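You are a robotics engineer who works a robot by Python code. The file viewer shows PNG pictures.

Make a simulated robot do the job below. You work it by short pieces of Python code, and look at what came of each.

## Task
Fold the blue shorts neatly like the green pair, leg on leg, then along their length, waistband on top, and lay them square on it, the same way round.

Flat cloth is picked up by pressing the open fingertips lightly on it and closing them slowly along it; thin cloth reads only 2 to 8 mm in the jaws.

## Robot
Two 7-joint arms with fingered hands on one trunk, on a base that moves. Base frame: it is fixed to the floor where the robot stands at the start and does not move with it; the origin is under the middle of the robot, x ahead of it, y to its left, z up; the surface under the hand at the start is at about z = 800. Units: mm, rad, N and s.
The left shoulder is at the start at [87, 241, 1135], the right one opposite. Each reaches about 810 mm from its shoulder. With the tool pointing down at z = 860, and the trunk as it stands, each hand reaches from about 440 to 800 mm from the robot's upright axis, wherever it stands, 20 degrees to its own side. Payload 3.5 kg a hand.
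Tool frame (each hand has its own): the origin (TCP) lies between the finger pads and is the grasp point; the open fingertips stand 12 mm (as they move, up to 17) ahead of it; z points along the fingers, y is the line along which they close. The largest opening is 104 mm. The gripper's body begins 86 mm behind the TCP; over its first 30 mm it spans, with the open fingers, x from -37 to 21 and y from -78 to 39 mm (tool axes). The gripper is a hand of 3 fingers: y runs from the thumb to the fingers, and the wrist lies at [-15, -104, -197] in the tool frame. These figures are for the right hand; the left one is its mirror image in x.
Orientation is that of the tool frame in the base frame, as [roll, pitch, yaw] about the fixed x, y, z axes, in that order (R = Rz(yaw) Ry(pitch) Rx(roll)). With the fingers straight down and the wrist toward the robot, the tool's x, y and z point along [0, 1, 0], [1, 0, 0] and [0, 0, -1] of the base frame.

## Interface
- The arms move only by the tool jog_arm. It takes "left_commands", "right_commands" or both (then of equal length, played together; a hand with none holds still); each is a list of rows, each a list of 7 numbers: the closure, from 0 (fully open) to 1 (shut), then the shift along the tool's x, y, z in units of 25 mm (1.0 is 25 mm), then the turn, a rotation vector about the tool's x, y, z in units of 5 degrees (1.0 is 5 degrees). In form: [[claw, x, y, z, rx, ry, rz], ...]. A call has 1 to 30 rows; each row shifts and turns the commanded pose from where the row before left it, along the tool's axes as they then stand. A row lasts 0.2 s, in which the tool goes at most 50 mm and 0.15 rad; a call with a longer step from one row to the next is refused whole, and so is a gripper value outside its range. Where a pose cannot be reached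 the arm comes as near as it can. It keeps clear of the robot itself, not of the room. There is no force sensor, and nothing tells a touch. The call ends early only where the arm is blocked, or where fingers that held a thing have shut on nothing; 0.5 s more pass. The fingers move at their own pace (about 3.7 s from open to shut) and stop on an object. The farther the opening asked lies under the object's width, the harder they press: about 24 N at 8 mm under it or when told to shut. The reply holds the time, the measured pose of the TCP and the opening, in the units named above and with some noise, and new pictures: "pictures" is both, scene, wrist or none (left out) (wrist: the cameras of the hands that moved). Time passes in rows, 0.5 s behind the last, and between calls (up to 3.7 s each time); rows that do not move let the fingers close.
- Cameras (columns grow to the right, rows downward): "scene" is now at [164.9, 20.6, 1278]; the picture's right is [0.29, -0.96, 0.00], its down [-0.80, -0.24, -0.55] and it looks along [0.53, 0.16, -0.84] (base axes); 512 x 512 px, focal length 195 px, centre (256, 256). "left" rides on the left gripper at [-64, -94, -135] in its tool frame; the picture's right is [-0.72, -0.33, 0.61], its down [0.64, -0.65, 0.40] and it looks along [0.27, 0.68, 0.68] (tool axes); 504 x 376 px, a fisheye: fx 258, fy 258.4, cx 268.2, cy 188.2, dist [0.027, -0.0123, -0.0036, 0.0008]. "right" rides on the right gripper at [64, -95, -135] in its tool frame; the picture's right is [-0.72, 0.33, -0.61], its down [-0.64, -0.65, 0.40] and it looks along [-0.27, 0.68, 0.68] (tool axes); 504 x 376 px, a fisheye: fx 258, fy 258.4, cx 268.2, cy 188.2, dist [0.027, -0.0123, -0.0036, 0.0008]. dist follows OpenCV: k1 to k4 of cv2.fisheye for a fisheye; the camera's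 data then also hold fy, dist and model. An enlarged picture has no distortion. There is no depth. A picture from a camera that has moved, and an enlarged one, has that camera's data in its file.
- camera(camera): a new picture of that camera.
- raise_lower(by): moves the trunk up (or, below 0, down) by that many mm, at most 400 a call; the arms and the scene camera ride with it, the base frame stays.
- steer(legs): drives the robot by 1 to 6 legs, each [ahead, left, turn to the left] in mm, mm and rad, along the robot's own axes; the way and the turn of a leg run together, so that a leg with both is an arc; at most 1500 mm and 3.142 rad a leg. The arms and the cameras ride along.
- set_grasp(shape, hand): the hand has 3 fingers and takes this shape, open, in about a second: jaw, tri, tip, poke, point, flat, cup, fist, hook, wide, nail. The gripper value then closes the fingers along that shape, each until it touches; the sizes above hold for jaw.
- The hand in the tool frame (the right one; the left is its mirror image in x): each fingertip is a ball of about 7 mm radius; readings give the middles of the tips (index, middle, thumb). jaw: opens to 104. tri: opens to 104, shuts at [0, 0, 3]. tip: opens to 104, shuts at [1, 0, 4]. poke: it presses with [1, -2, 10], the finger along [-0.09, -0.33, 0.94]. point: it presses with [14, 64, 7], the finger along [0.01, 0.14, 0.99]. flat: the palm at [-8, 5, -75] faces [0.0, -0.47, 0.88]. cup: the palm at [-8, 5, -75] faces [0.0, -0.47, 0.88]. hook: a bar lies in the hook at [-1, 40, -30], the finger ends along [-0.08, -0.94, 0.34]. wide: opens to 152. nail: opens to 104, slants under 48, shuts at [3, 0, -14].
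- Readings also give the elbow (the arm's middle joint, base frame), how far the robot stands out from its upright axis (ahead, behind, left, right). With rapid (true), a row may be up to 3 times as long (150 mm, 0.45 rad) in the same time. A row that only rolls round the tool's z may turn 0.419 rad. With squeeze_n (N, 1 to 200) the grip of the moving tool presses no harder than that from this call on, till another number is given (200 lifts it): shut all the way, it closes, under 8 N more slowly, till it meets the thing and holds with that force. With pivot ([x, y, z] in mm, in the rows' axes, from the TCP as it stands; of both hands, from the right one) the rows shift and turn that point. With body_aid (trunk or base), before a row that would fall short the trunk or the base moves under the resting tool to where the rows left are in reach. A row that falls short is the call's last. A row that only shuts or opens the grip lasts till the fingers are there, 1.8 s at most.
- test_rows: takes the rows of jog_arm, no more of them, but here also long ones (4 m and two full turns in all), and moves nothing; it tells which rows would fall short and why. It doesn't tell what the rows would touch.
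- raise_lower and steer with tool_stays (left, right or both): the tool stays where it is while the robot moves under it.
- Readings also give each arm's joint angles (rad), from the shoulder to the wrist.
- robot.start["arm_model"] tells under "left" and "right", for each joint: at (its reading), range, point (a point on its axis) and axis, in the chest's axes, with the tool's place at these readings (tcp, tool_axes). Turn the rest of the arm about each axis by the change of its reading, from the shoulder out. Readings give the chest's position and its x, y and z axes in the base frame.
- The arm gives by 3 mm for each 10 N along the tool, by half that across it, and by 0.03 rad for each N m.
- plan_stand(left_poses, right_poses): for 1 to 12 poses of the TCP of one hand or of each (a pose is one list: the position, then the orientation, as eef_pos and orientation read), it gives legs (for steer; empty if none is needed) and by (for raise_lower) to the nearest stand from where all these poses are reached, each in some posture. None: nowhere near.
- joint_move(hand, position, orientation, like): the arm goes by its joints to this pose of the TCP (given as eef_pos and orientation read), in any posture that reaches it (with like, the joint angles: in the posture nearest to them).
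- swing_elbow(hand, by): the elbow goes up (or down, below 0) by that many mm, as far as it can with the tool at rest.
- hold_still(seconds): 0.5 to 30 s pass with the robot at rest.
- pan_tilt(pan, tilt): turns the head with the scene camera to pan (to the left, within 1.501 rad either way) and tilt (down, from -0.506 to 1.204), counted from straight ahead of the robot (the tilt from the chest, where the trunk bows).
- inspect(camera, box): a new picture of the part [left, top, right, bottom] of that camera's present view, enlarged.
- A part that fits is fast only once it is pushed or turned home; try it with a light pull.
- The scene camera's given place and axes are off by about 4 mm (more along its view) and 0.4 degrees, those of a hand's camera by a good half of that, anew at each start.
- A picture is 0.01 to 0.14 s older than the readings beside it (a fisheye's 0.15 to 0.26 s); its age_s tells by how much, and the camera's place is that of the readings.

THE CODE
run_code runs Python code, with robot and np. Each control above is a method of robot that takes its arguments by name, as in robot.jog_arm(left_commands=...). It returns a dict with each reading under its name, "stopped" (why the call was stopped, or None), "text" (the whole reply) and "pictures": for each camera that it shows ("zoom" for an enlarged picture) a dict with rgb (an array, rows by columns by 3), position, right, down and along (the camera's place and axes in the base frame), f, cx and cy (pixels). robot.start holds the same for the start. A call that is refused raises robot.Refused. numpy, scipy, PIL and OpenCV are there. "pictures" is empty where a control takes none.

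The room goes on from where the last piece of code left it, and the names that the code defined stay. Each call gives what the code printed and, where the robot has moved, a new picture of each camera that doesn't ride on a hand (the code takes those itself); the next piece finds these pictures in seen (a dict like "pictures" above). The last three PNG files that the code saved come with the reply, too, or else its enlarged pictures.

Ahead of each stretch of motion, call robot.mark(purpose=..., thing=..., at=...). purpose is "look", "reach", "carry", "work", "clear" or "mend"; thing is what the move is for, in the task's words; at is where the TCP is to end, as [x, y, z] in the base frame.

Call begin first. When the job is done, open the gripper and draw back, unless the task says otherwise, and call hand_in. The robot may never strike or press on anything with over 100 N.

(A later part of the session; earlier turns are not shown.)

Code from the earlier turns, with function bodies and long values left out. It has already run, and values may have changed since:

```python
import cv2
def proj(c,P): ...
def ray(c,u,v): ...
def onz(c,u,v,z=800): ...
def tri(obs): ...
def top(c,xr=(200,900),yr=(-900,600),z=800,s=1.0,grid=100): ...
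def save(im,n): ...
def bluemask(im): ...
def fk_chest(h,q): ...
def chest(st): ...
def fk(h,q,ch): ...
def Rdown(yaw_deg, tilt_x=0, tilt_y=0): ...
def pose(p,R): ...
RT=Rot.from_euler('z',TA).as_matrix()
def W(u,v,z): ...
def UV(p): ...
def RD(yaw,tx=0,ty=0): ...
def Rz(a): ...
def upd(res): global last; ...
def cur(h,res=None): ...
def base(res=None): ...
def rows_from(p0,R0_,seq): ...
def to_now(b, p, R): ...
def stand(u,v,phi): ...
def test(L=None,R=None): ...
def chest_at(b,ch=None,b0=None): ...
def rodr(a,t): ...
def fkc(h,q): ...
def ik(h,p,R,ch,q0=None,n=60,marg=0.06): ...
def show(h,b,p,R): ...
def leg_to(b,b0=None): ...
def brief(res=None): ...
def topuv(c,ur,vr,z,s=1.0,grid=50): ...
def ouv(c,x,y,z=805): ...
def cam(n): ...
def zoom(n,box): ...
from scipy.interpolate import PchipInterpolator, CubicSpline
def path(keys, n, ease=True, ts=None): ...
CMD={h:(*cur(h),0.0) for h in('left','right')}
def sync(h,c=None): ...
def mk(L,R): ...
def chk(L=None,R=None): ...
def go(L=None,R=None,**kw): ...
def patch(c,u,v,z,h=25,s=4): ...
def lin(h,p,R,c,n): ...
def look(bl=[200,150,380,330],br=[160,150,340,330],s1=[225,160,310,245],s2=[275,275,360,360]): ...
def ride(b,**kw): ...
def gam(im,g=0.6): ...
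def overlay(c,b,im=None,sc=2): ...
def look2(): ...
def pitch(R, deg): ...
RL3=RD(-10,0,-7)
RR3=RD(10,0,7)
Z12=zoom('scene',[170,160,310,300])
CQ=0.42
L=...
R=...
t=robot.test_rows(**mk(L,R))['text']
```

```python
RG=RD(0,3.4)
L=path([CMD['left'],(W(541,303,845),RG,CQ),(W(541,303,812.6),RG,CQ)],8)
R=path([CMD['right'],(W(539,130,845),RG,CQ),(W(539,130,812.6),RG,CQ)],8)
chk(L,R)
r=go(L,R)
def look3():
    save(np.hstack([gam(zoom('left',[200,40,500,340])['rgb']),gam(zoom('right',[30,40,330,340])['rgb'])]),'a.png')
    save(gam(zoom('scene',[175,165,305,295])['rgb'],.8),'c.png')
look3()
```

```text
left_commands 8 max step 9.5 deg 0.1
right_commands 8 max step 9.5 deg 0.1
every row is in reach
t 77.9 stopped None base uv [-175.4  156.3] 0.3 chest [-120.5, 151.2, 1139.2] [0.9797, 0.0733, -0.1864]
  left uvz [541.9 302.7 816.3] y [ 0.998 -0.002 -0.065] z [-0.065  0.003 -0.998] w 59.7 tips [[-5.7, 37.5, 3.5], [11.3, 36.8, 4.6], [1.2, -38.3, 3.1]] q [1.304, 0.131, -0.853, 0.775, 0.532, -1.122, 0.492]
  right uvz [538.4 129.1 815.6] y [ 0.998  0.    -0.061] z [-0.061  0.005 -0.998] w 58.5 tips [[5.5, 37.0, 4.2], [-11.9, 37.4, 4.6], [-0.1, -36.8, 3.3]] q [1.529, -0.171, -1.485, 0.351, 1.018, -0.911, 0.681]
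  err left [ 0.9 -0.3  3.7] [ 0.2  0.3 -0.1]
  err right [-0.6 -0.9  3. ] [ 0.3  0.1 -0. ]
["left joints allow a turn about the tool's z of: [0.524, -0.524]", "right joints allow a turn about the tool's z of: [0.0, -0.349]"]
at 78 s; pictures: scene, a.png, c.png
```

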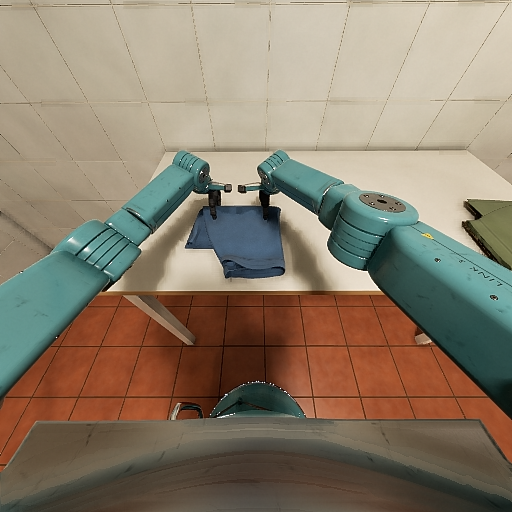

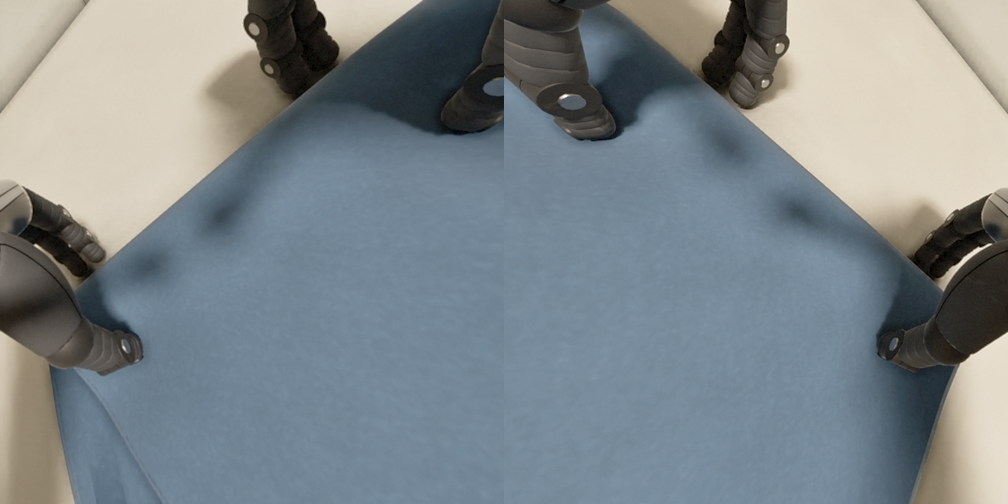

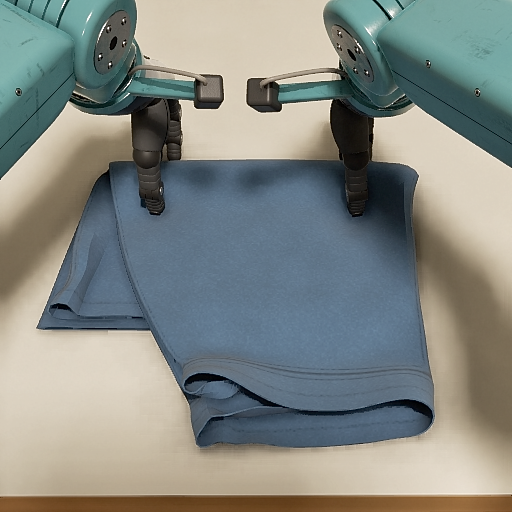

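```python
robot.mark(purpose='reach',thing='pinch the cross fold of the blue shorts',at=[float(x) for x in W(512,130,813)])
n=12
L=[];R=[]
for i in range(1,n+1):
    s=min(1,(i+0.8)/n); c=CQ+(1-CQ)*i/n
    L.append((W(541-27*s,303,812.6+0.4*s),RD(0,3.4-1.4*s),c)); R.append((W(539-27*s,130,812.6+0.4*s),RD(0,3.4-1.4*s),c))
L+=[L[-1]];R+=[R[-1]]
r=go(L,R)
look3()
```

```text
t 81.1 stopped None base uv [-175.4  156.3] 0.3 chest [-120.8, 151.4, 1138.5] [0.9797, 0.0735, -0.1867]
  left uvz [516.4 302.7 818.6] y [ 1.    -0.    -0.032] z [-0.032 -0.002 -0.999] w 11.2 tips [[-7.1, 10.3, 3.8], [9.8, 12.4, 3.1], [-3.3, -8.0, 1.2]] q [1.215, 0.248, -0.89, 1.077, 0.506, -1.21, 0.623]
  right uvz [512.6 132.2 818. ] y [ 0.999  0.005 -0.039] z [-0.039  0.009 -0.999] w 10.6 tips [[2.5, 8.0, 3.1], [-10.4, 9.5, 3.2], [-1.7, -13.1, 1.7]] q [1.545, 0.038, -1.599, 0.831, 0.934, -1.007, 0.993]
  err left [ 2.4 -0.3  5.6] [-0.1 -0.2 -0. ]
  err right [0.6 2.2 5. ] [0.5 0.2 0.3]
["left joints allow a turn about the tool's z of: [0.873, -0.873]", "right joints allow a turn about the tool's z of: [0.524, -0.698]"]
at 81 s; pictures: scene, a.png, c.png
```

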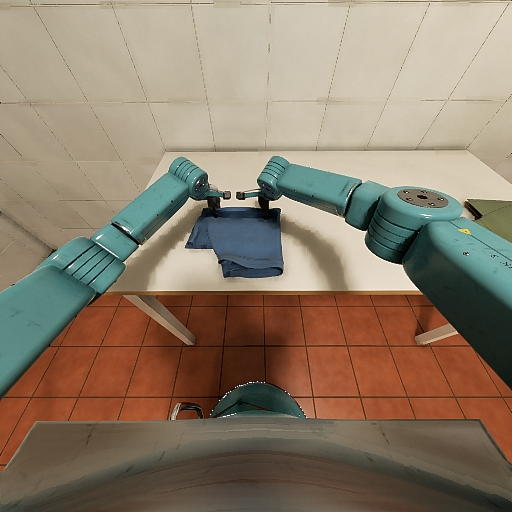

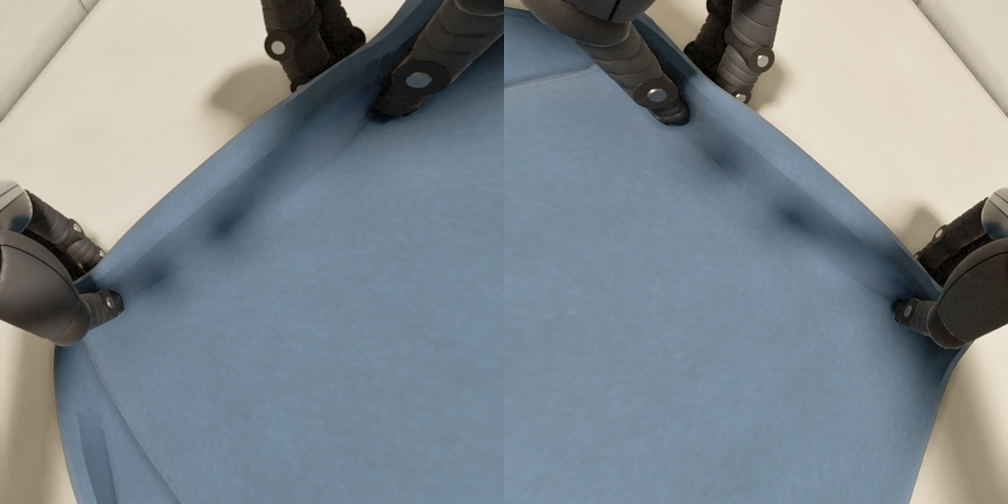

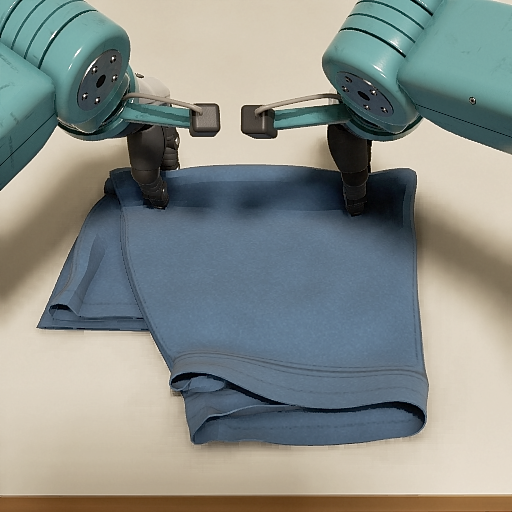

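```python
YG=-88.6
def grips(u,v,z,tx=0,yaw=YG,sep=172):
    a=np.radians(yaw); nl=np.array([-np.sin(a),np.cos(a)])*sep/2
    return (W(u+nl[0],v+nl[1],z),RD(yaw,tx)),(W(u-nl[0],v-nl[1],z),RD(yaw,tx))
for (u,v,phi) in [(40,-230,-55),(0,-230,-55),(40,-190,-55),(40,-260,-45),(0,-260,-45),(60,-180,-65),(40,-220,-50)]:
    b=stand(u,v,phi);out=[]
    seq=[grips(424,-510,1090),grips(424,-620,965),grips(424,-765,845,5),grips(424,-800,850,5)]
    for gl,gr in seq: out.append(show('left',b,*gl)+'/'+show('right',b,*gr))
    print(u,v,phi,out)
    print('    ',' | '.join(x[:230] for x in test([to_now(b,*g[0]) for g in seq],[to_now(b,*g[1]) for g in seq])['text'].split('\n') if 'fingertips' not in x))
```

```text
40 -230 -55 ['e  0 m0.53 q4 2.0/e  0 m0.19 q4 1.6', 'e  0 m0.78 q4 1.7/e  0 m0.36 q4 1.7', 'e  0 m0.51 q4 0.7/e  0 m0.47 q4 1.3', 'e 12 m0.27 q4 0.3/e  0 m0.51 q4 1.2']
     left hand would fall short: row 4 (row 4: the arm is stretched; short by 22.0 mm and 0.0 rad; the last pose is in reach with the trunk moved by -150.0 mm; with body_aid the robot looks for a place from which the rows are in reach)
0 -230 -55 ['e  0 m0.62 q4 1.9/e  0 m0.08 q4 1.3', 'e  0 m0.80 q4 1.6/e  0 m0.26 q4 1.4', 'e  2 m0.27 q4 0.3/e  0 m0.42 q4 1.0', 'e 23 m0.27 q4 0.3/e  0 m0.40 q4 0.9']
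     left hand would fall short: row 3, 4 (row 3: the arm is stretched; short by 6.0 mm and 0.0 rad; the last pose is in reach with the trunk moved by -200.0 mm; with body_aid the robot looks for a place from which the rows are in reac
40 -190 -55 ['e  0 m0.64 q4 1.9/e  0 m0.26 q4 1.6', 'e  0 m0.80 q4 1.6/e  0 m0.37 q4 1.6', 'e 15 m0.27 q4 0.3/e  0 m0.52 q4 1.2', 'e 38 m0.27 q4 0.3/e  0 m0.56 q4 1.0']
     left hand would fall short: row 3, 4 (row 3: the arm is stretched; short by 28.0 mm and 0.017 rad; the last pose is in reach with the trunk moved by -150.0 mm; with body_aid the robot looks for a place from which the rows are in r
40 -260 -45 ['e  0 m0.61 q4 1.9/e  0 m0.25 q4 1.7', 'e  0 m0.81 q4 1.6/e  0 m0.35 q4 1.9', 'e  2 m0.20 q4 0.3/e  0 m0.40 q4 1.6', 'e 24 m0.17 q4 0.3/e  0 m0.43 q4 1.6']
     left hand would fall short: row 3, 4 (row 3: the arm is stretched; short by 6.0 mm and 0.0 rad; the last pose is in reach with the trunk moved by -100.0 mm; with body_aid the robot looks for a place from which the rows are in reac
0 -260 -45 ['e  0 m0.65 q4 1.8/e  0 m0.20 q4 1.5', 'e  0 m0.81 q4 1.5/e  0 m0.34 q4 1.7', 'e 15 m0.25 q4 0.3/e  0 m0.42 q4 1.4', 'e 36 m0.22 q4 0.3/e  0 m0.45 q4 1.3']
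     left hand would fall short: row 3, 4 (row 3: the arm is stretched; short by 28.0 mm and 0.017 rad; the last pose is in reach with the trunk moved by -150.0 mm; with body_aid the robot looks for a place from which the rows are in r
60 -180 -65 ['e  0 m0.47 q4 2.0/e  0 m0.15 q4 1.5', 'e  0 m0.73 q4 1.8/e  0 m0.29 q4 1.5', 'e  0 m0.66 q4 0.7/e  0 m0.31 q4 0.9', 'e  8 m0.27 q4 0.3/e  0 m0.23 q4 0.6']
     left hand would fall short: row 4 (row 4: the arm is stretched; short by 16.0 mm and 0.0 rad; the last pose is in reach with the trunk moved by -150.0 mm; with body_aid the robot looks for a place from which the rows are in reach)
40 -220 -50 ['e  0 m0.64 q4 1.9/e  0 m0.27 q4 1.7', 'e  0 m0.81 q4 1.6/e  0 m0.36 q4 1.8', 'e 12 m0.25 q4 0.3/e  0 m0.46 q4 1.4', 'e 34 m0.23 q4 0.3/e  0 m0.50 q4 1.3']
     left hand would fall short: row 3, 4 (row 3: the arm is stretched; short by 22.0 mm and 0.017 rad; the last pose is in reach with the trunk moved by -150.0 mm; with body_aid the robot looks for a place from which the rows are in r
at 81 s; pictures: scene
```

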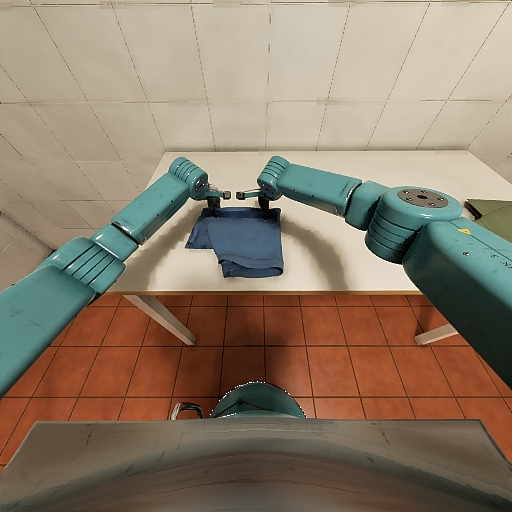

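```python
for (u,v,phi) in [(60,-260,-55),(70,-250,-55),(60,-280,-50),(75,-270,-50),(60,-240,-60)]:
    b=stand(u,v,phi);out=[]
    seq=[grips(424,-520,1085),grips(424,-620,965),grips(424,-765,845,5),grips(424,-810,855,5)]
    for gl,gr in seq: out.append(show('left',b,*gl)+'/'+show('right',b,*gr))
    print(u,v,phi,out)
    print('    ',[UV(to_now(b,*g)[0]).round() for g in seq[0]],' | '.join(x[:230] for x in test([to_now(b,*g[0]) for g in seq],[to_now(b,*g[1]) for g in seq])['text'].split('\n') if 'fingertips' not in x))
```

```text
60 -260 -55 ['e  0 m0.41 q4 2.1/e  0 m0.19 q4 1.7', 'e  0 m0.61 q4 1.9/e  0 m0.35 q4 1.8', 'e  0 m0.68 q4 1.0/e  0 m0.43 q4 1.5', 'e  0 m0.44 q4 0.6/e  0 m0.48 q4 1.4']
     [array([ 293.,  379., 1085.]), array([ 198.,  235., 1085.])] every row is in reach
70 -250 -55 ['e  0 m0.41 q4 2.1/e  0 m0.24 q4 1.7', 'e  0 m0.62 q4 1.9/e  0 m0.37 q4 1.8', 'e  0 m0.63 q4 1.0/e  0 m0.44 q4 1.5', 'e  0 m0.37 q4 0.5/e  0 m0.48 q4 1.4']
     [array([ 295.,  365., 1085.]), array([ 201.,  222., 1085.])] every row is in reach
60 -280 -50 ['e  0 m0.43 q4 2.1/e  0 m0.23 q4 1.7', 'e  0 m0.63 q4 1.9/e  0 m0.37 q4 1.9', 'e  0 m0.59 q4 1.0/e  0 m0.39 q4 1.7', 'e  0 m0.33 q4 0.5/e  0 m0.43 q4 1.6']
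     [array([ 295.,  350., 1085.]), array([ 188.,  215., 1085.])] every row is in reach
75 -270 -50 ['e  0 m0.42 q4 2.1/e  0 m0.28 q4 1.8', 'e  0 m0.63 q4 1.9/e  0 m0.37 q4 1.9', 'e  0 m0.55 q4 1.0/e  0 m0.39 q4 1.7', 'e  0 m0.26 q4 0.4/e  0 m0.44 q4 1.6']
     [array([ 293.,  332., 1085.]), array([ 187.,  197., 1085.])] every row is in reach
60 -240 -60 ['e  0 m0.39 q4 2.1/e  0 m0.15 q4 1.6', 'e  0 m0.59 q4 1.9/e  0 m0.30 q4 1.7', 'e  0 m0.77 q4 1.1/e  0 m0.47 q4 1.3', 'e  0 m0.54 q4 0.6/e  0 m0.50 q4 1.1']
     [array([ 289.,  409., 1085.]), array([ 207.,  258., 1085.])] every row is in reach
at 81 s; pictures: scene
```

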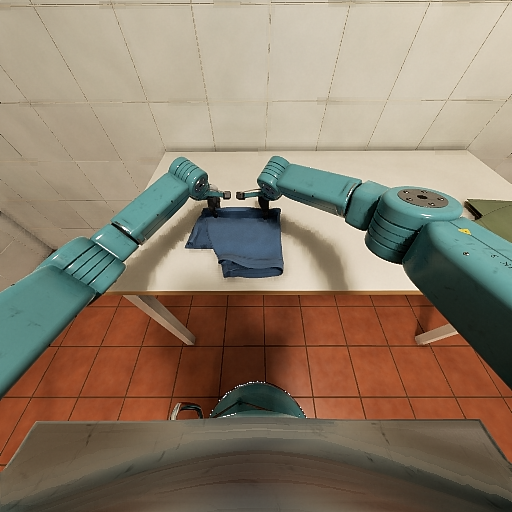

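```python
def pair(keys,n,ts=None,ease=True,sep=172):
    # keys: (u,v,z,tx,yaw,c) of the midpoint between the grips
    K=np.array(keys,float)
    if ts is None: ts=np.r_[0,np.cumsum(np.linalg.norm(np.diff(K[:,:3],axis=0),axis=1)+1.5*np.abs(np.diff(K[:,4]))+1e-3)]
    ts=np.array(ts,float);ts/=ts[-1];t=np.arange(1,n+1)/n
    if ease: t=0.45*t+0.55*(3*t**2-2*t**3)
    Q=PchipInterpolator(ts,K)(np.clip(t,0,1));L=[];R=[]
    for u,v,z,tx,yaw,c in Q:
        gl,gr=grips(u,v,z,tx,yaw,sep);L.append((*gl,c));R.append((*gr,c))
    return L,R
robot.mark(purpose='carry',thing='folded blue shorts onto the green pair',at=[float(x) for x in W(338,-765,845)])
L,R=pair([(513,217,813,2,0,1),(497,217,850,1,0,1),(455,217,905,0,0,1),(400,217,965,0,0,1)],12,sep=173)
chk(L,R)
r=go(L,R)
save(cv2.resize(np.hstack([cam('left')['rgb'],cam('right')['rgb']]),None,fx=1.4,fy=1.4,interpolation=cv2.INTER_CUBIC),'a.png')
save(gam(zoom('scene',[160,140,320,300])['rgb'],.8),'b.png')
```

```text
left_commands 12 max step 20.4 deg 0.4
right_commands 12 max step 20.4 deg 0.4
every row is in reach
t 84.4 stopped None base uv [-175.4  156.3] 0.3 chest [-119.5, 151.4, 1139.1] [0.9795, 0.0733, -0.1875]
  left uvz [400.5 303.2 964.8] y [ 1.    -0.003 -0.   ] z [-0.     0.002 -1.   ] w 4.2 tips [[-0.5, 9.5, 4.3], [11.2, 7.3, 2.6], [-1.5, -7.7, 1.7]] q [1.237, 0.456, -0.785, 1.855, 0.618, -1.794, 0.846]
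  right uvz [400.5 130.  964.2] y [ 1.    -0.002  0.   ] z [ 0.    -0.002 -1.   ] w 9.3 tips [[2.4, 7.7, 3.3], [-9.6, 8.0, 3.1], [-1.5, -14.2, 2.3]] q [1.794, 0.325, -1.529, 1.67, 0.979, -1.48, 1.363]
  err left [ 0.5 -0.3 -0.2] [ 0.1  0.  -0.2]
  err right [ 0.5 -0.5 -0.8] [-0.1 -0.  -0.1]
["left joints allow a turn about the tool's z of: [2.269, -2.269]", "right joints allow a turn about the tool's z of: [1.571, -2.094]"]
at 85 s; pictures: scene, a.png, b.png
```

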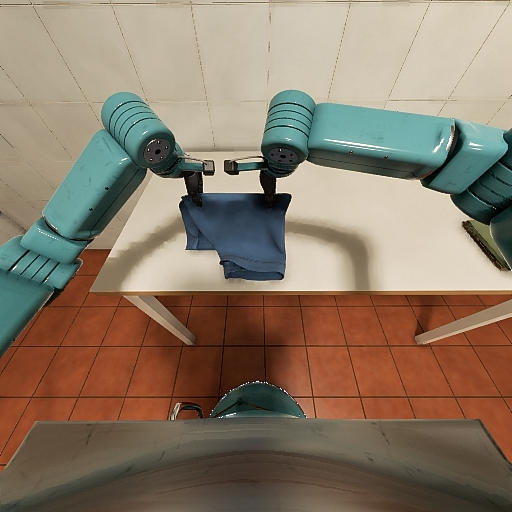

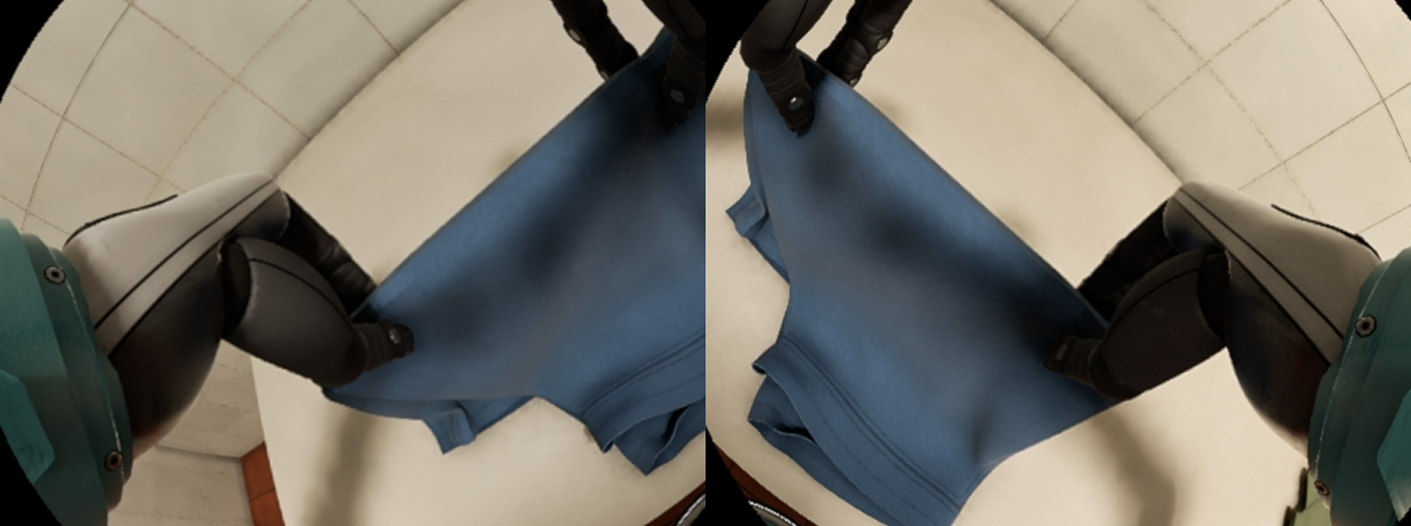

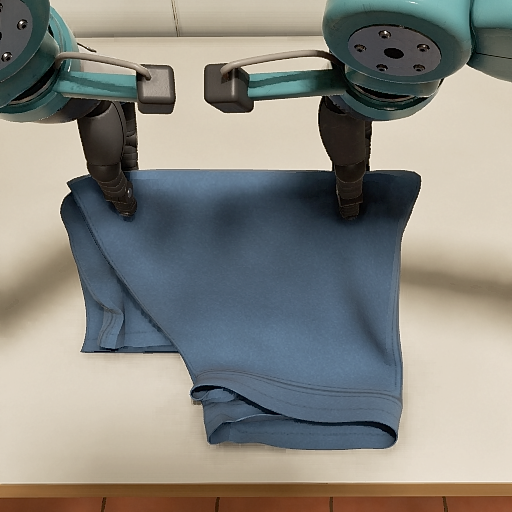

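```python
b3=stand(65,-260,-55)
g=[to_now(b3,*x) for x in grips(424,-520,1092)]
m=UV((g[0][0]+g[1][0])/2); yw=np.degrees(np.arctan2(*(RT.T@g[0][1])[1::-1,1])); print(m,yw)
L,R=pair([(400,217,965,0,0,1),(352,222,1035,0,-3,1),(295,252,1080,0,-17,1),(m[0],m[1],1092,0,yw,1)],16,sep=173)
chk(L,R)
t=robot.test_rows(**mk(L,R))['text']
if 'every row is in reach' in t:
    r=go(L,R)
    save(cv2.resize(np.hstack([cam('left')['rgb'],cam('right')['rgb']]),None,fx=1.4,fy=1.4,interpolation=cv2.INTER_CUBIC),'a.png')
    save(gam(zoom('scene',[80,120,320,360])['rgb'],.8),'b.png')
```

```text
[ 242.78180926  303.17887064 1092.        ] -33.33092919797957
left_commands 16 max step 16.9 deg 3.8
right_commands 16 max step 23.2 deg 3.8
every row is in reach
t 89.7 stopped None base uv [-175.4  156.3] 0.3 chest [-119.0, 151.3, 1138.0] [0.9793, 0.0733, -0.1886]
  left uvz [ 291.4  375.5 1091. ] y [ 0.838 -0.546 -0.002] z [ 0.     0.003 -1.   ] w 2.3 tips [[-6.0, 9.4, 4.3], [9.6, 5.2, 3.0], [-5.5, -8.5, 1.8]] q [1.569, 0.963, -0.747, 2.094, 1.492, -1.635, 0.466]
  right uvz [ 196.4  230.6 1091.8] y [ 0.835 -0.551  0.   ] z [-0.001 -0.003 -1.   ] w 0.9 tips [[7.7, 4.1, 3.5], [-9.9, 7.6, 4.0], [-2.5, -14.6, 3.1]] q [2.515, -0.176, -1.625, 1.669, 1.841, -1.794, 2.32]
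  err left [ 1.1  0.  -1. ] [ 0.2 -0.   0.2]
  err right [ 1.2 -0.3 -0.2] [-0.2  0.1 -0.1]
["left joints allow a turn about the tool's z of: [2.967, -2.967]", "right joints allow a turn about the tool's z of: [0.873, -4.189]"]
at 90 s; pictures: scene, a.png, b.png
```

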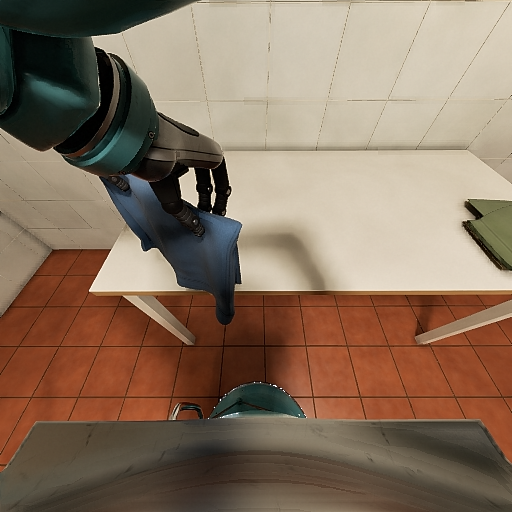

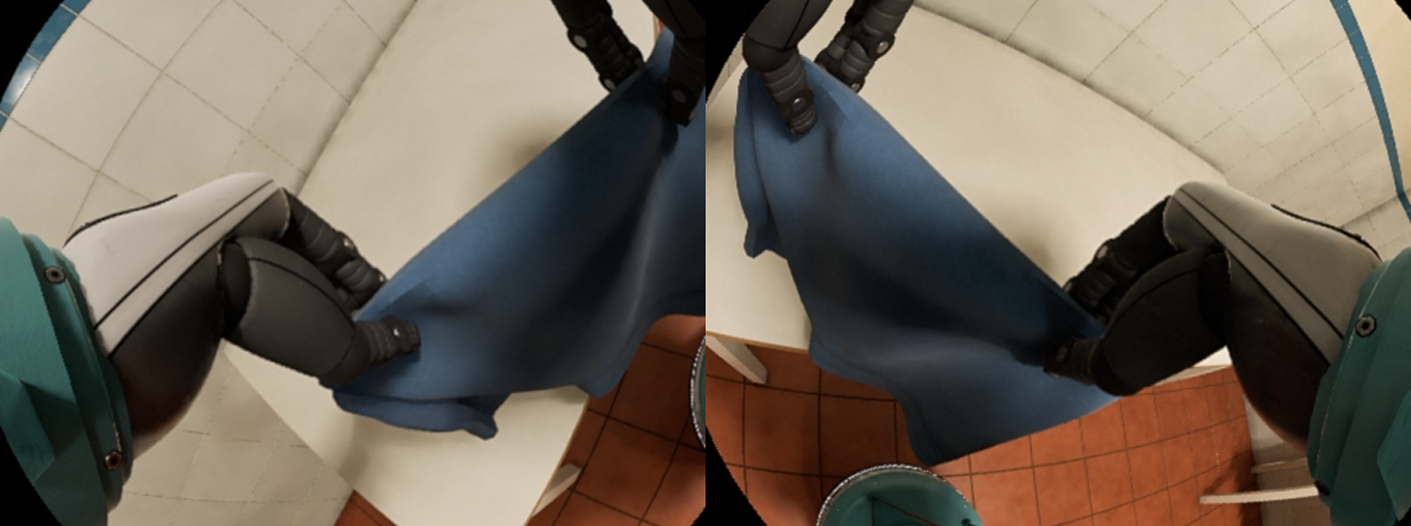

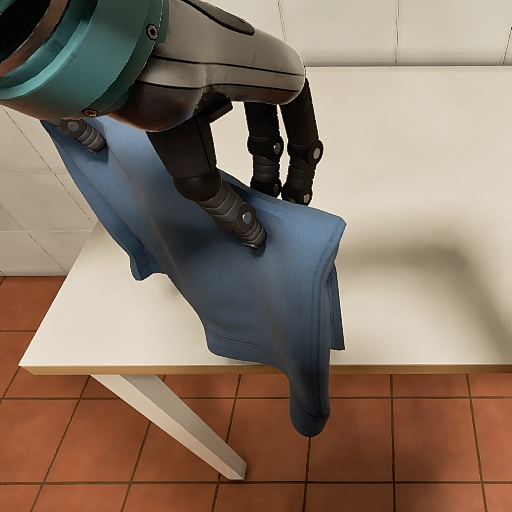

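```python
r=ride(b3)
S14=r['pictures']['scene'];L14=cam('left');R14=cam('right')
save(cv2.resize(np.hstack([L14['rgb'],R14['rgb']]),None,fx=1.4,fy=1.4,interpolation=cv2.INTER_CUBIC),'a.png')
Z14=zoom('scene',[80,130,340,390]);save(gam(Z14['rgb'],.8),'b.png')
save(np.hstack([topuv(c,(240,620),(-860,-460),822,1.2,50) for c in (Z14,L14,R14)]),'c.png')
```

```text
t 94.7 stopped None base uv [  60.5 -253.5] -56.0 chest [120.5, -306.2, 1138.0] [0.6083, -0.7708, -0.1893]
  left uvz [ 500.1 -524.6 1091. ] y [ 0.016 -1.    -0.004] z [ 0.004  0.004 -1.   ] w 2.3 tips [[-6.0, 9.4, 4.3], [9.7, 5.1, 3.1], [-5.6, -7.1, 2.2]] q [1.571, 0.963, -0.749, 2.091, 1.492, -1.637, 0.466]
  right uvz [ 326.3 -526.9 1090.9] y [ 0.013 -1.    -0.002] z [-0.002  0.002 -1.   ] w 0.9 tips [[5.6, 3.2, 2.8], [-9.2, 6.4, 3.5], [-5.3, -14.7, 3.0]] q [2.512, -0.175, -1.625, 1.674, 1.84, -1.792, 2.321]
at 95 s; pictures: scene, a.png, b.png, c.png
```

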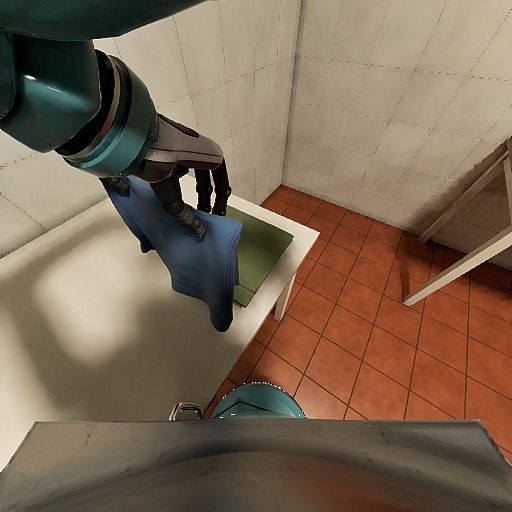

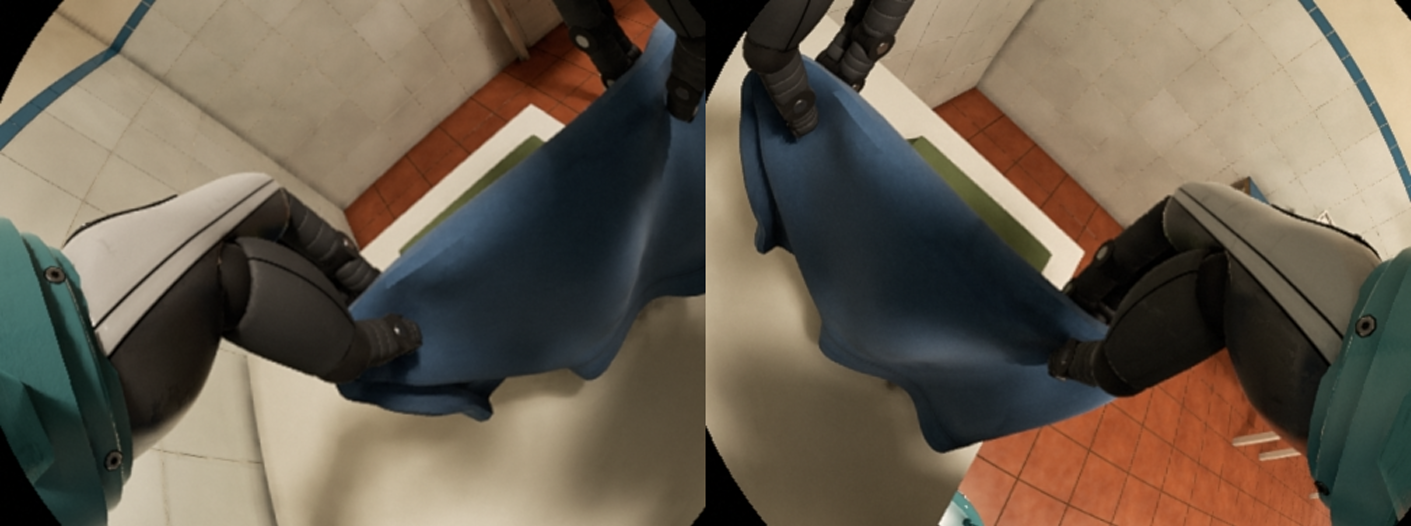

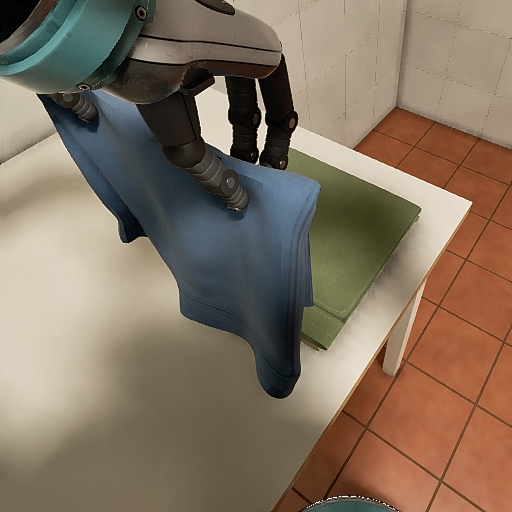

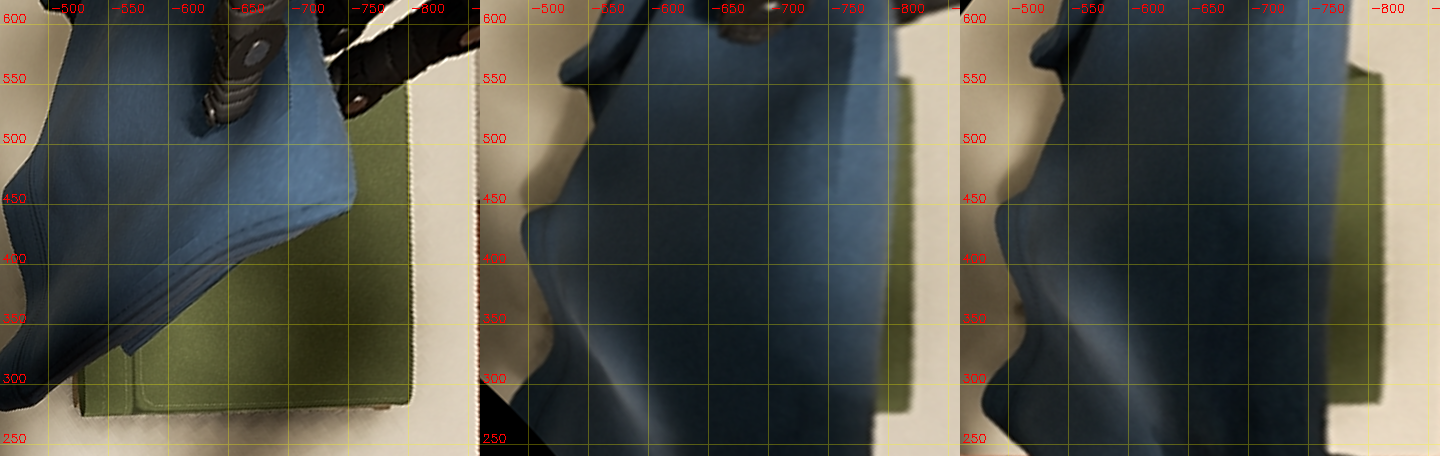

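```python
robot.mark(purpose='carry',thing='folded blue shorts onto the green pair',at=[float(x) for x in W(334,-765,846)])
YG=-88.3
m=UV((CMD['left'][0]+CMD['right'][0])/2)
L,R=pair([(m[0],m[1],m[2],0,-89.2,1),(417,-550,1058,0,YG,1),(419,-622,978,0,YG,1)],10,sep=173.5)
chk(L,R)
r=go(L,R)
def look4(box=[120,150,340,370]):
    global Zp,Lp,Rp
    Lp=cam('left');Rp=cam('right')
    save(cv2.resize(np.hstack([gam(Lp['rgb'],.8),gam(Rp['rgb'],.8)]),None,fx=1.4,fy=1.4,interpolation=cv2.INTER_CUBIC),'a.png')
    Zp=zoom('scene',box);save(cv2.resize(gam(Zp['rgb'],.7),None,fx=1.5,fy=1.5,interpolation=cv2.INTER_CUBIC),'b.png')
    save(np.hstack([gam(topuv(c,(240,620),(-860,-460),826,1.2,50),.7) for c in (Zp,Lp,Rp)]),'c.png')
look4()
```

```text
left_commands 10 max step 18.8 deg 0.4
right_commands 10 max step 18.8 deg 0.4
every row is in reach
t 98.3 stopped None base uv [  60.5 -253.4] -56.0 chest [120.6, -304.7, 1138.1] [0.6084, -0.771, -0.1883]
  left uvz [ 505. -617.  979.] y [ 0.026 -1.     0.   ] z [ 0.003 -0.    -1.   ] w 2.3 tips [[-6.0, 9.4, 4.3], [9.7, 5.1, 3.1], [-5.6, -7.1, 2.2]] q [1.381, 0.78, -0.93, 1.908, 1.159, -1.407, 0.403]
  right uvz [ 332.6 -622.6  978.8] y [ 0.027 -1.    -0.   ] z [-0.003  0.    -1.   ] w 0.9 tips [[5.6, 3.2, 2.8], [-9.2, 6.4, 3.5], [-5.3, -14.7, 3.0]] q [2.159, -0.021, -1.792, 1.773, 1.447, -1.716, 2.3]
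  err left [-0.7  2.4  1. ] [-0.  -0.2 -0.2]
  err right [0.3 1.9 0.8] [ 0.   0.2 -0.2]
["left joints allow a turn about the tool's z of: [2.269, -2.967]", "right joints allow a turn about the tool's z of: [1.396, -4.538]"]
at 98 s; pictures: scene, a.png, b.png, c.png
```

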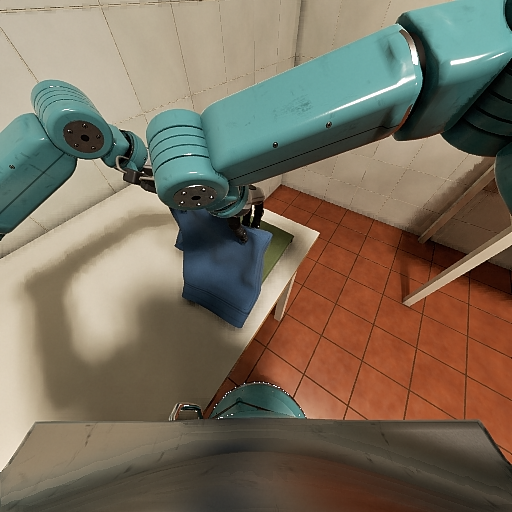

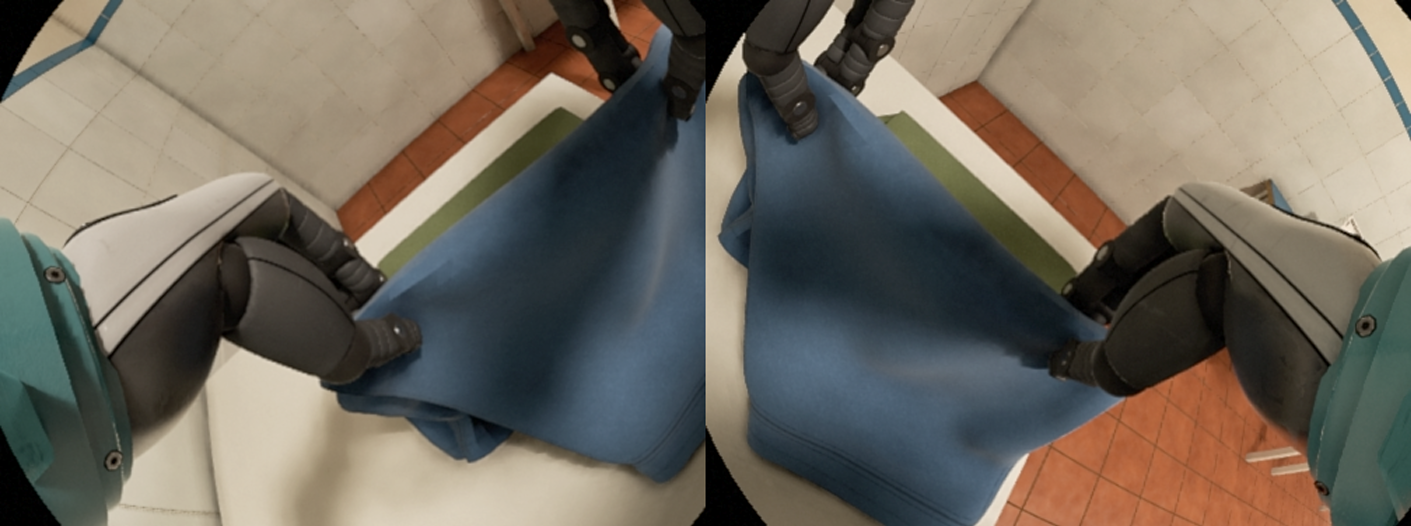

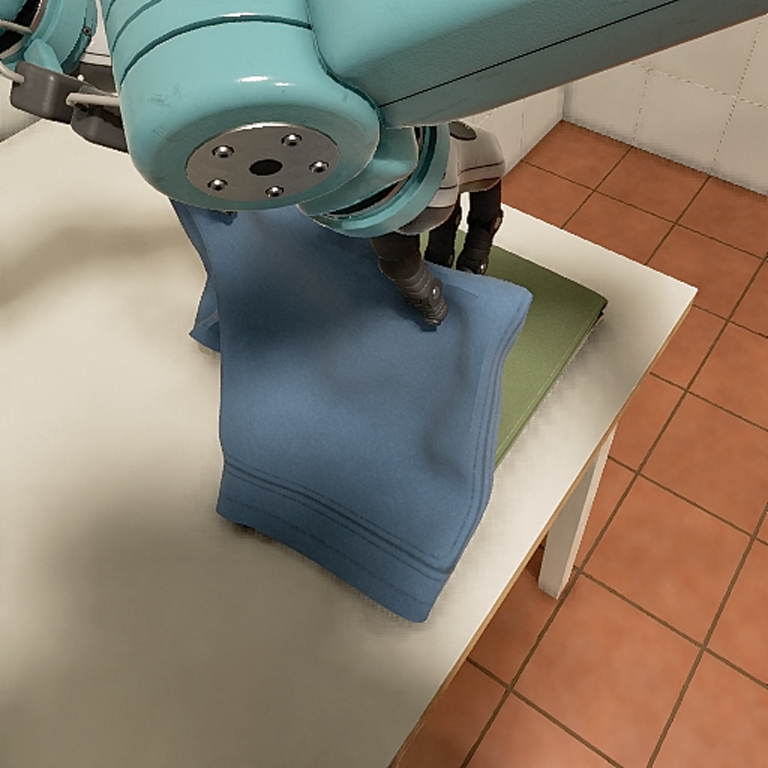

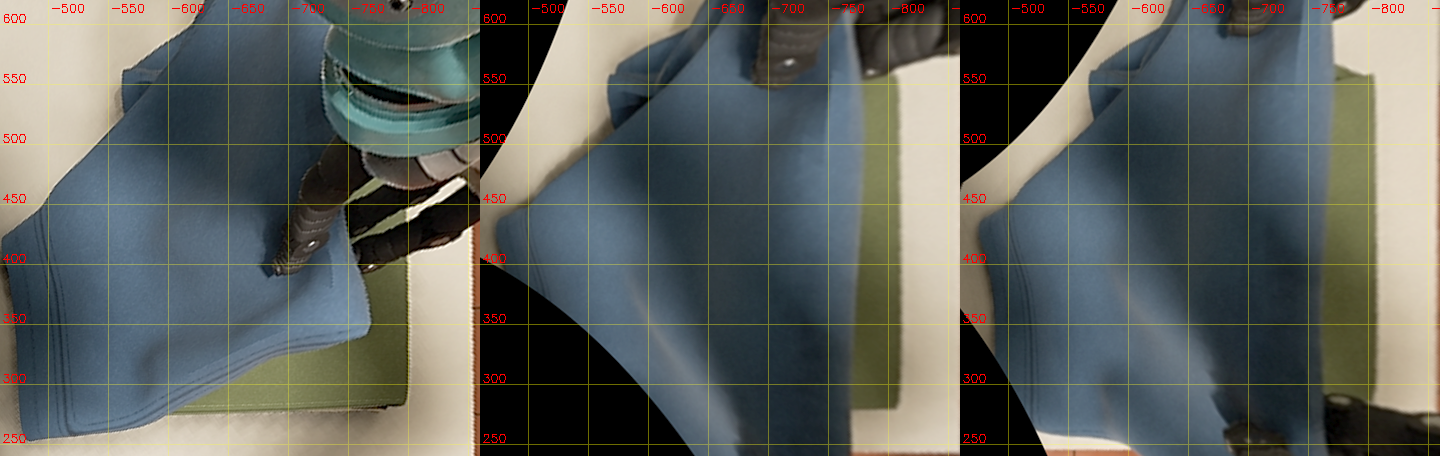

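```python
L,R=pair([(419,-622,978,0,YG,1),(428,-682,932,0,-90.5,1),(426,-738,876,0,-91,1)],10,sep=173.5)
chk(L,R)
r=go(L,R)
look4()
```

```text
left_commands 10 max step 19.8 deg 0.5
right_commands 10 max step 19.4 deg 0.5
every row is in reach
t 100.7 stopped None base uv [  60.5 -253.4] -56.0 chest [120.6, -304.8, 1137.7] [0.6084, -0.7709, -0.1887]
  left uvz [ 512.  -737.4  877.2] y [-0.021 -1.    -0.   ] z [ 0.003  0.    -1.   ] w 2.3 tips [[-5.6, 8.2, 5.0], [9.7, 5.1, 3.1], [-6.6, -8.0, 1.9]] q [1.337, 0.426, -1.045, 1.314, 1.021, -1.136, 0.129]
  right uvz [ 339.3 -733.9  876.9] y [-0.015 -1.    -0.   ] z [-0.002  0.    -1.   ] w 0.9 tips [[5.6, 3.2, 2.8], [-9.2, 6.4, 3.5], [-5.3, -14.7, 3.0]] q [1.958, 0.073, -2.012, 1.566, 1.211, -1.484, 2.161]
  err left [-0.8  2.1  1.2] [ 0.  -0.2 -0.2]
  err right [-0.   2.6  0.9] [0.  0.1 0.1]
["left joints allow a turn about the tool's z of: [0.873, -1.047]", "right joints allow a turn about the tool's z of: [1.222, -1.396]"]
at 101 s; pictures: scene, a.png, b.png, c.png
```

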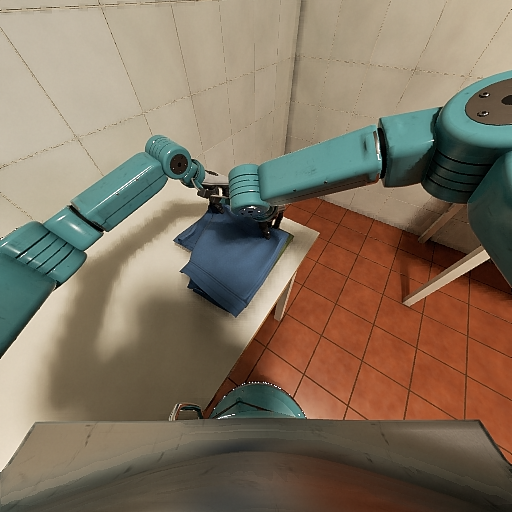

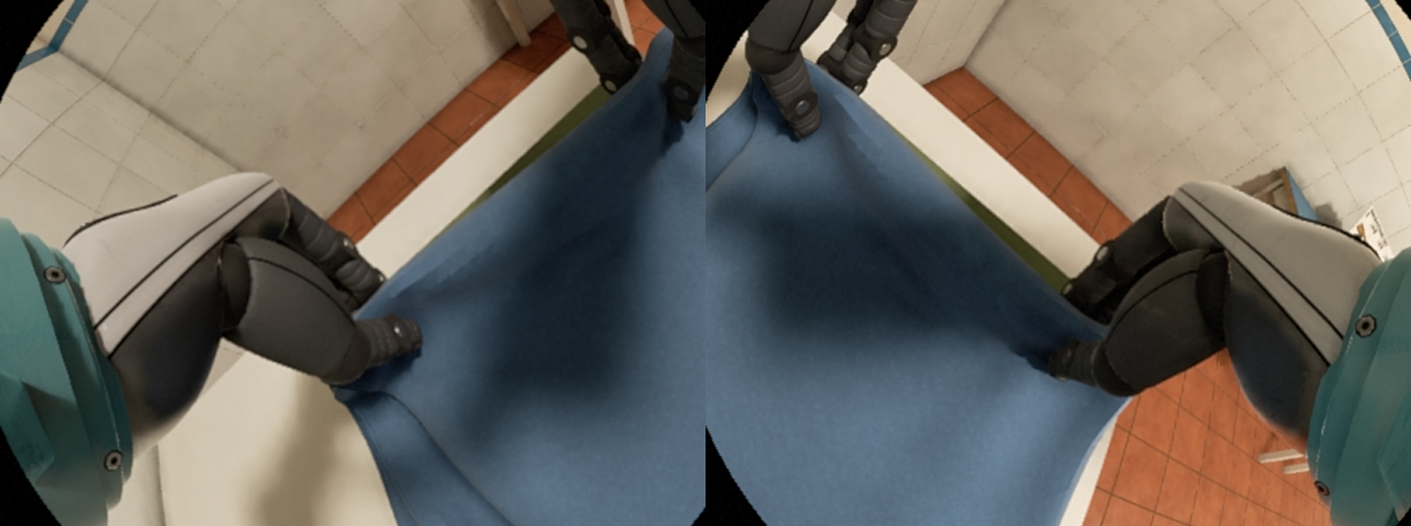

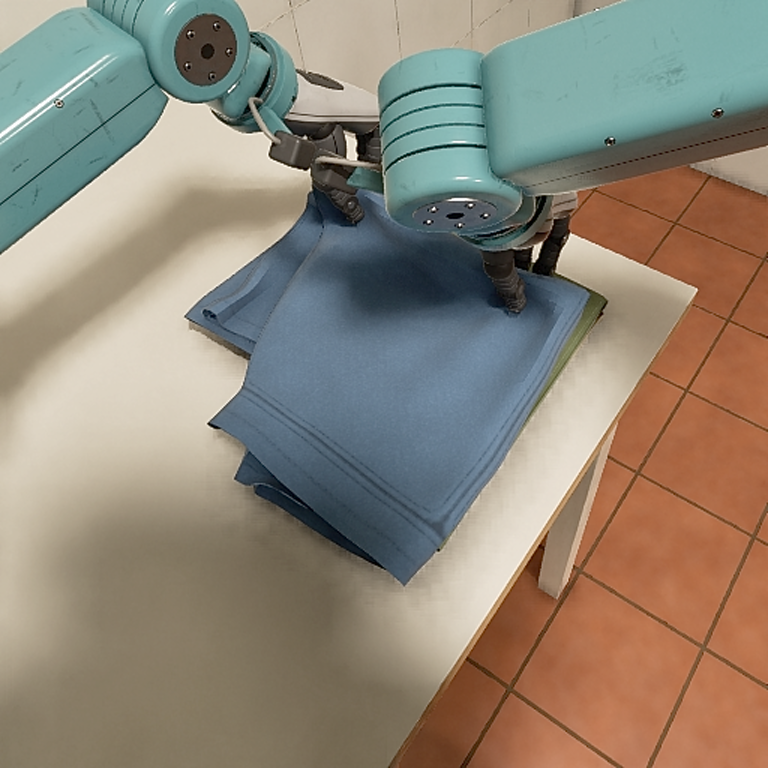

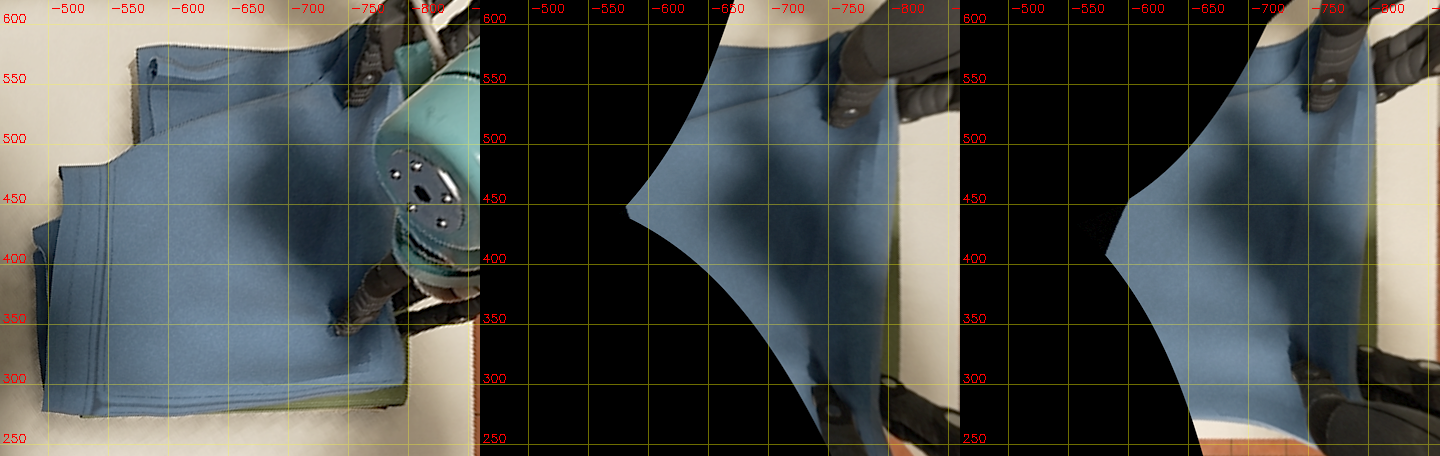

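```python
L,R=pair([(426,-738,876,0,-91,1),(423,-757,858,2,-90,1),(421,-769,848,4,-89.3,1)],6,sep=173.5)
chk(L,R)
r=go(L,R)
look4()
```

```text
left_commands 6 max step 8.4 deg 1.0
right_commands 6 max step 9.1 deg 1.0
every row is in reach
t 102.4 stopped None base uv [  60.5 -253.4] -56.0 chest [120.1, -303.3, 1137.9] [0.6086, -0.7711, -0.1871]
  left uvz [ 506.9 -765.1  853.1] y [ 0.008 -0.997 -0.072] z [-0.006  0.071 -0.997] w 2.1 tips [[-5.8, 9.6, 4.9], [11.5, 6.1, 3.4], [-5.9, -7.7, 2.1]] q [1.379, 0.26, -1.07, 1.028, 1.021, -1.124, 0.061]
  right uvz [ 334.3 -765.7  852.4] y [ 0.012 -0.997 -0.074] z [ 0.004  0.074 -0.997] w 0.8 tips [[5.6, 3.2, 2.8], [-9.2, 6.4, 3.5], [-5.6, -15.0, 3.2]] q [1.895, 0.148, -2.019, 1.482, 1.194, -1.367, 2.025]
  err left [-0.8  2.9  5.1] [ 0.1  0.3 -0.2]
  err right [0.1 4.3 4.4] [ 0.2 -0.3 -0. ]
["left joints allow a turn about the tool's z of: [0.524, -1.047]", "right joints allow a turn about the tool's z of: [1.047, -1.222]"]
at 102 s; pictures: scene, a.png, b.png, c.png
```

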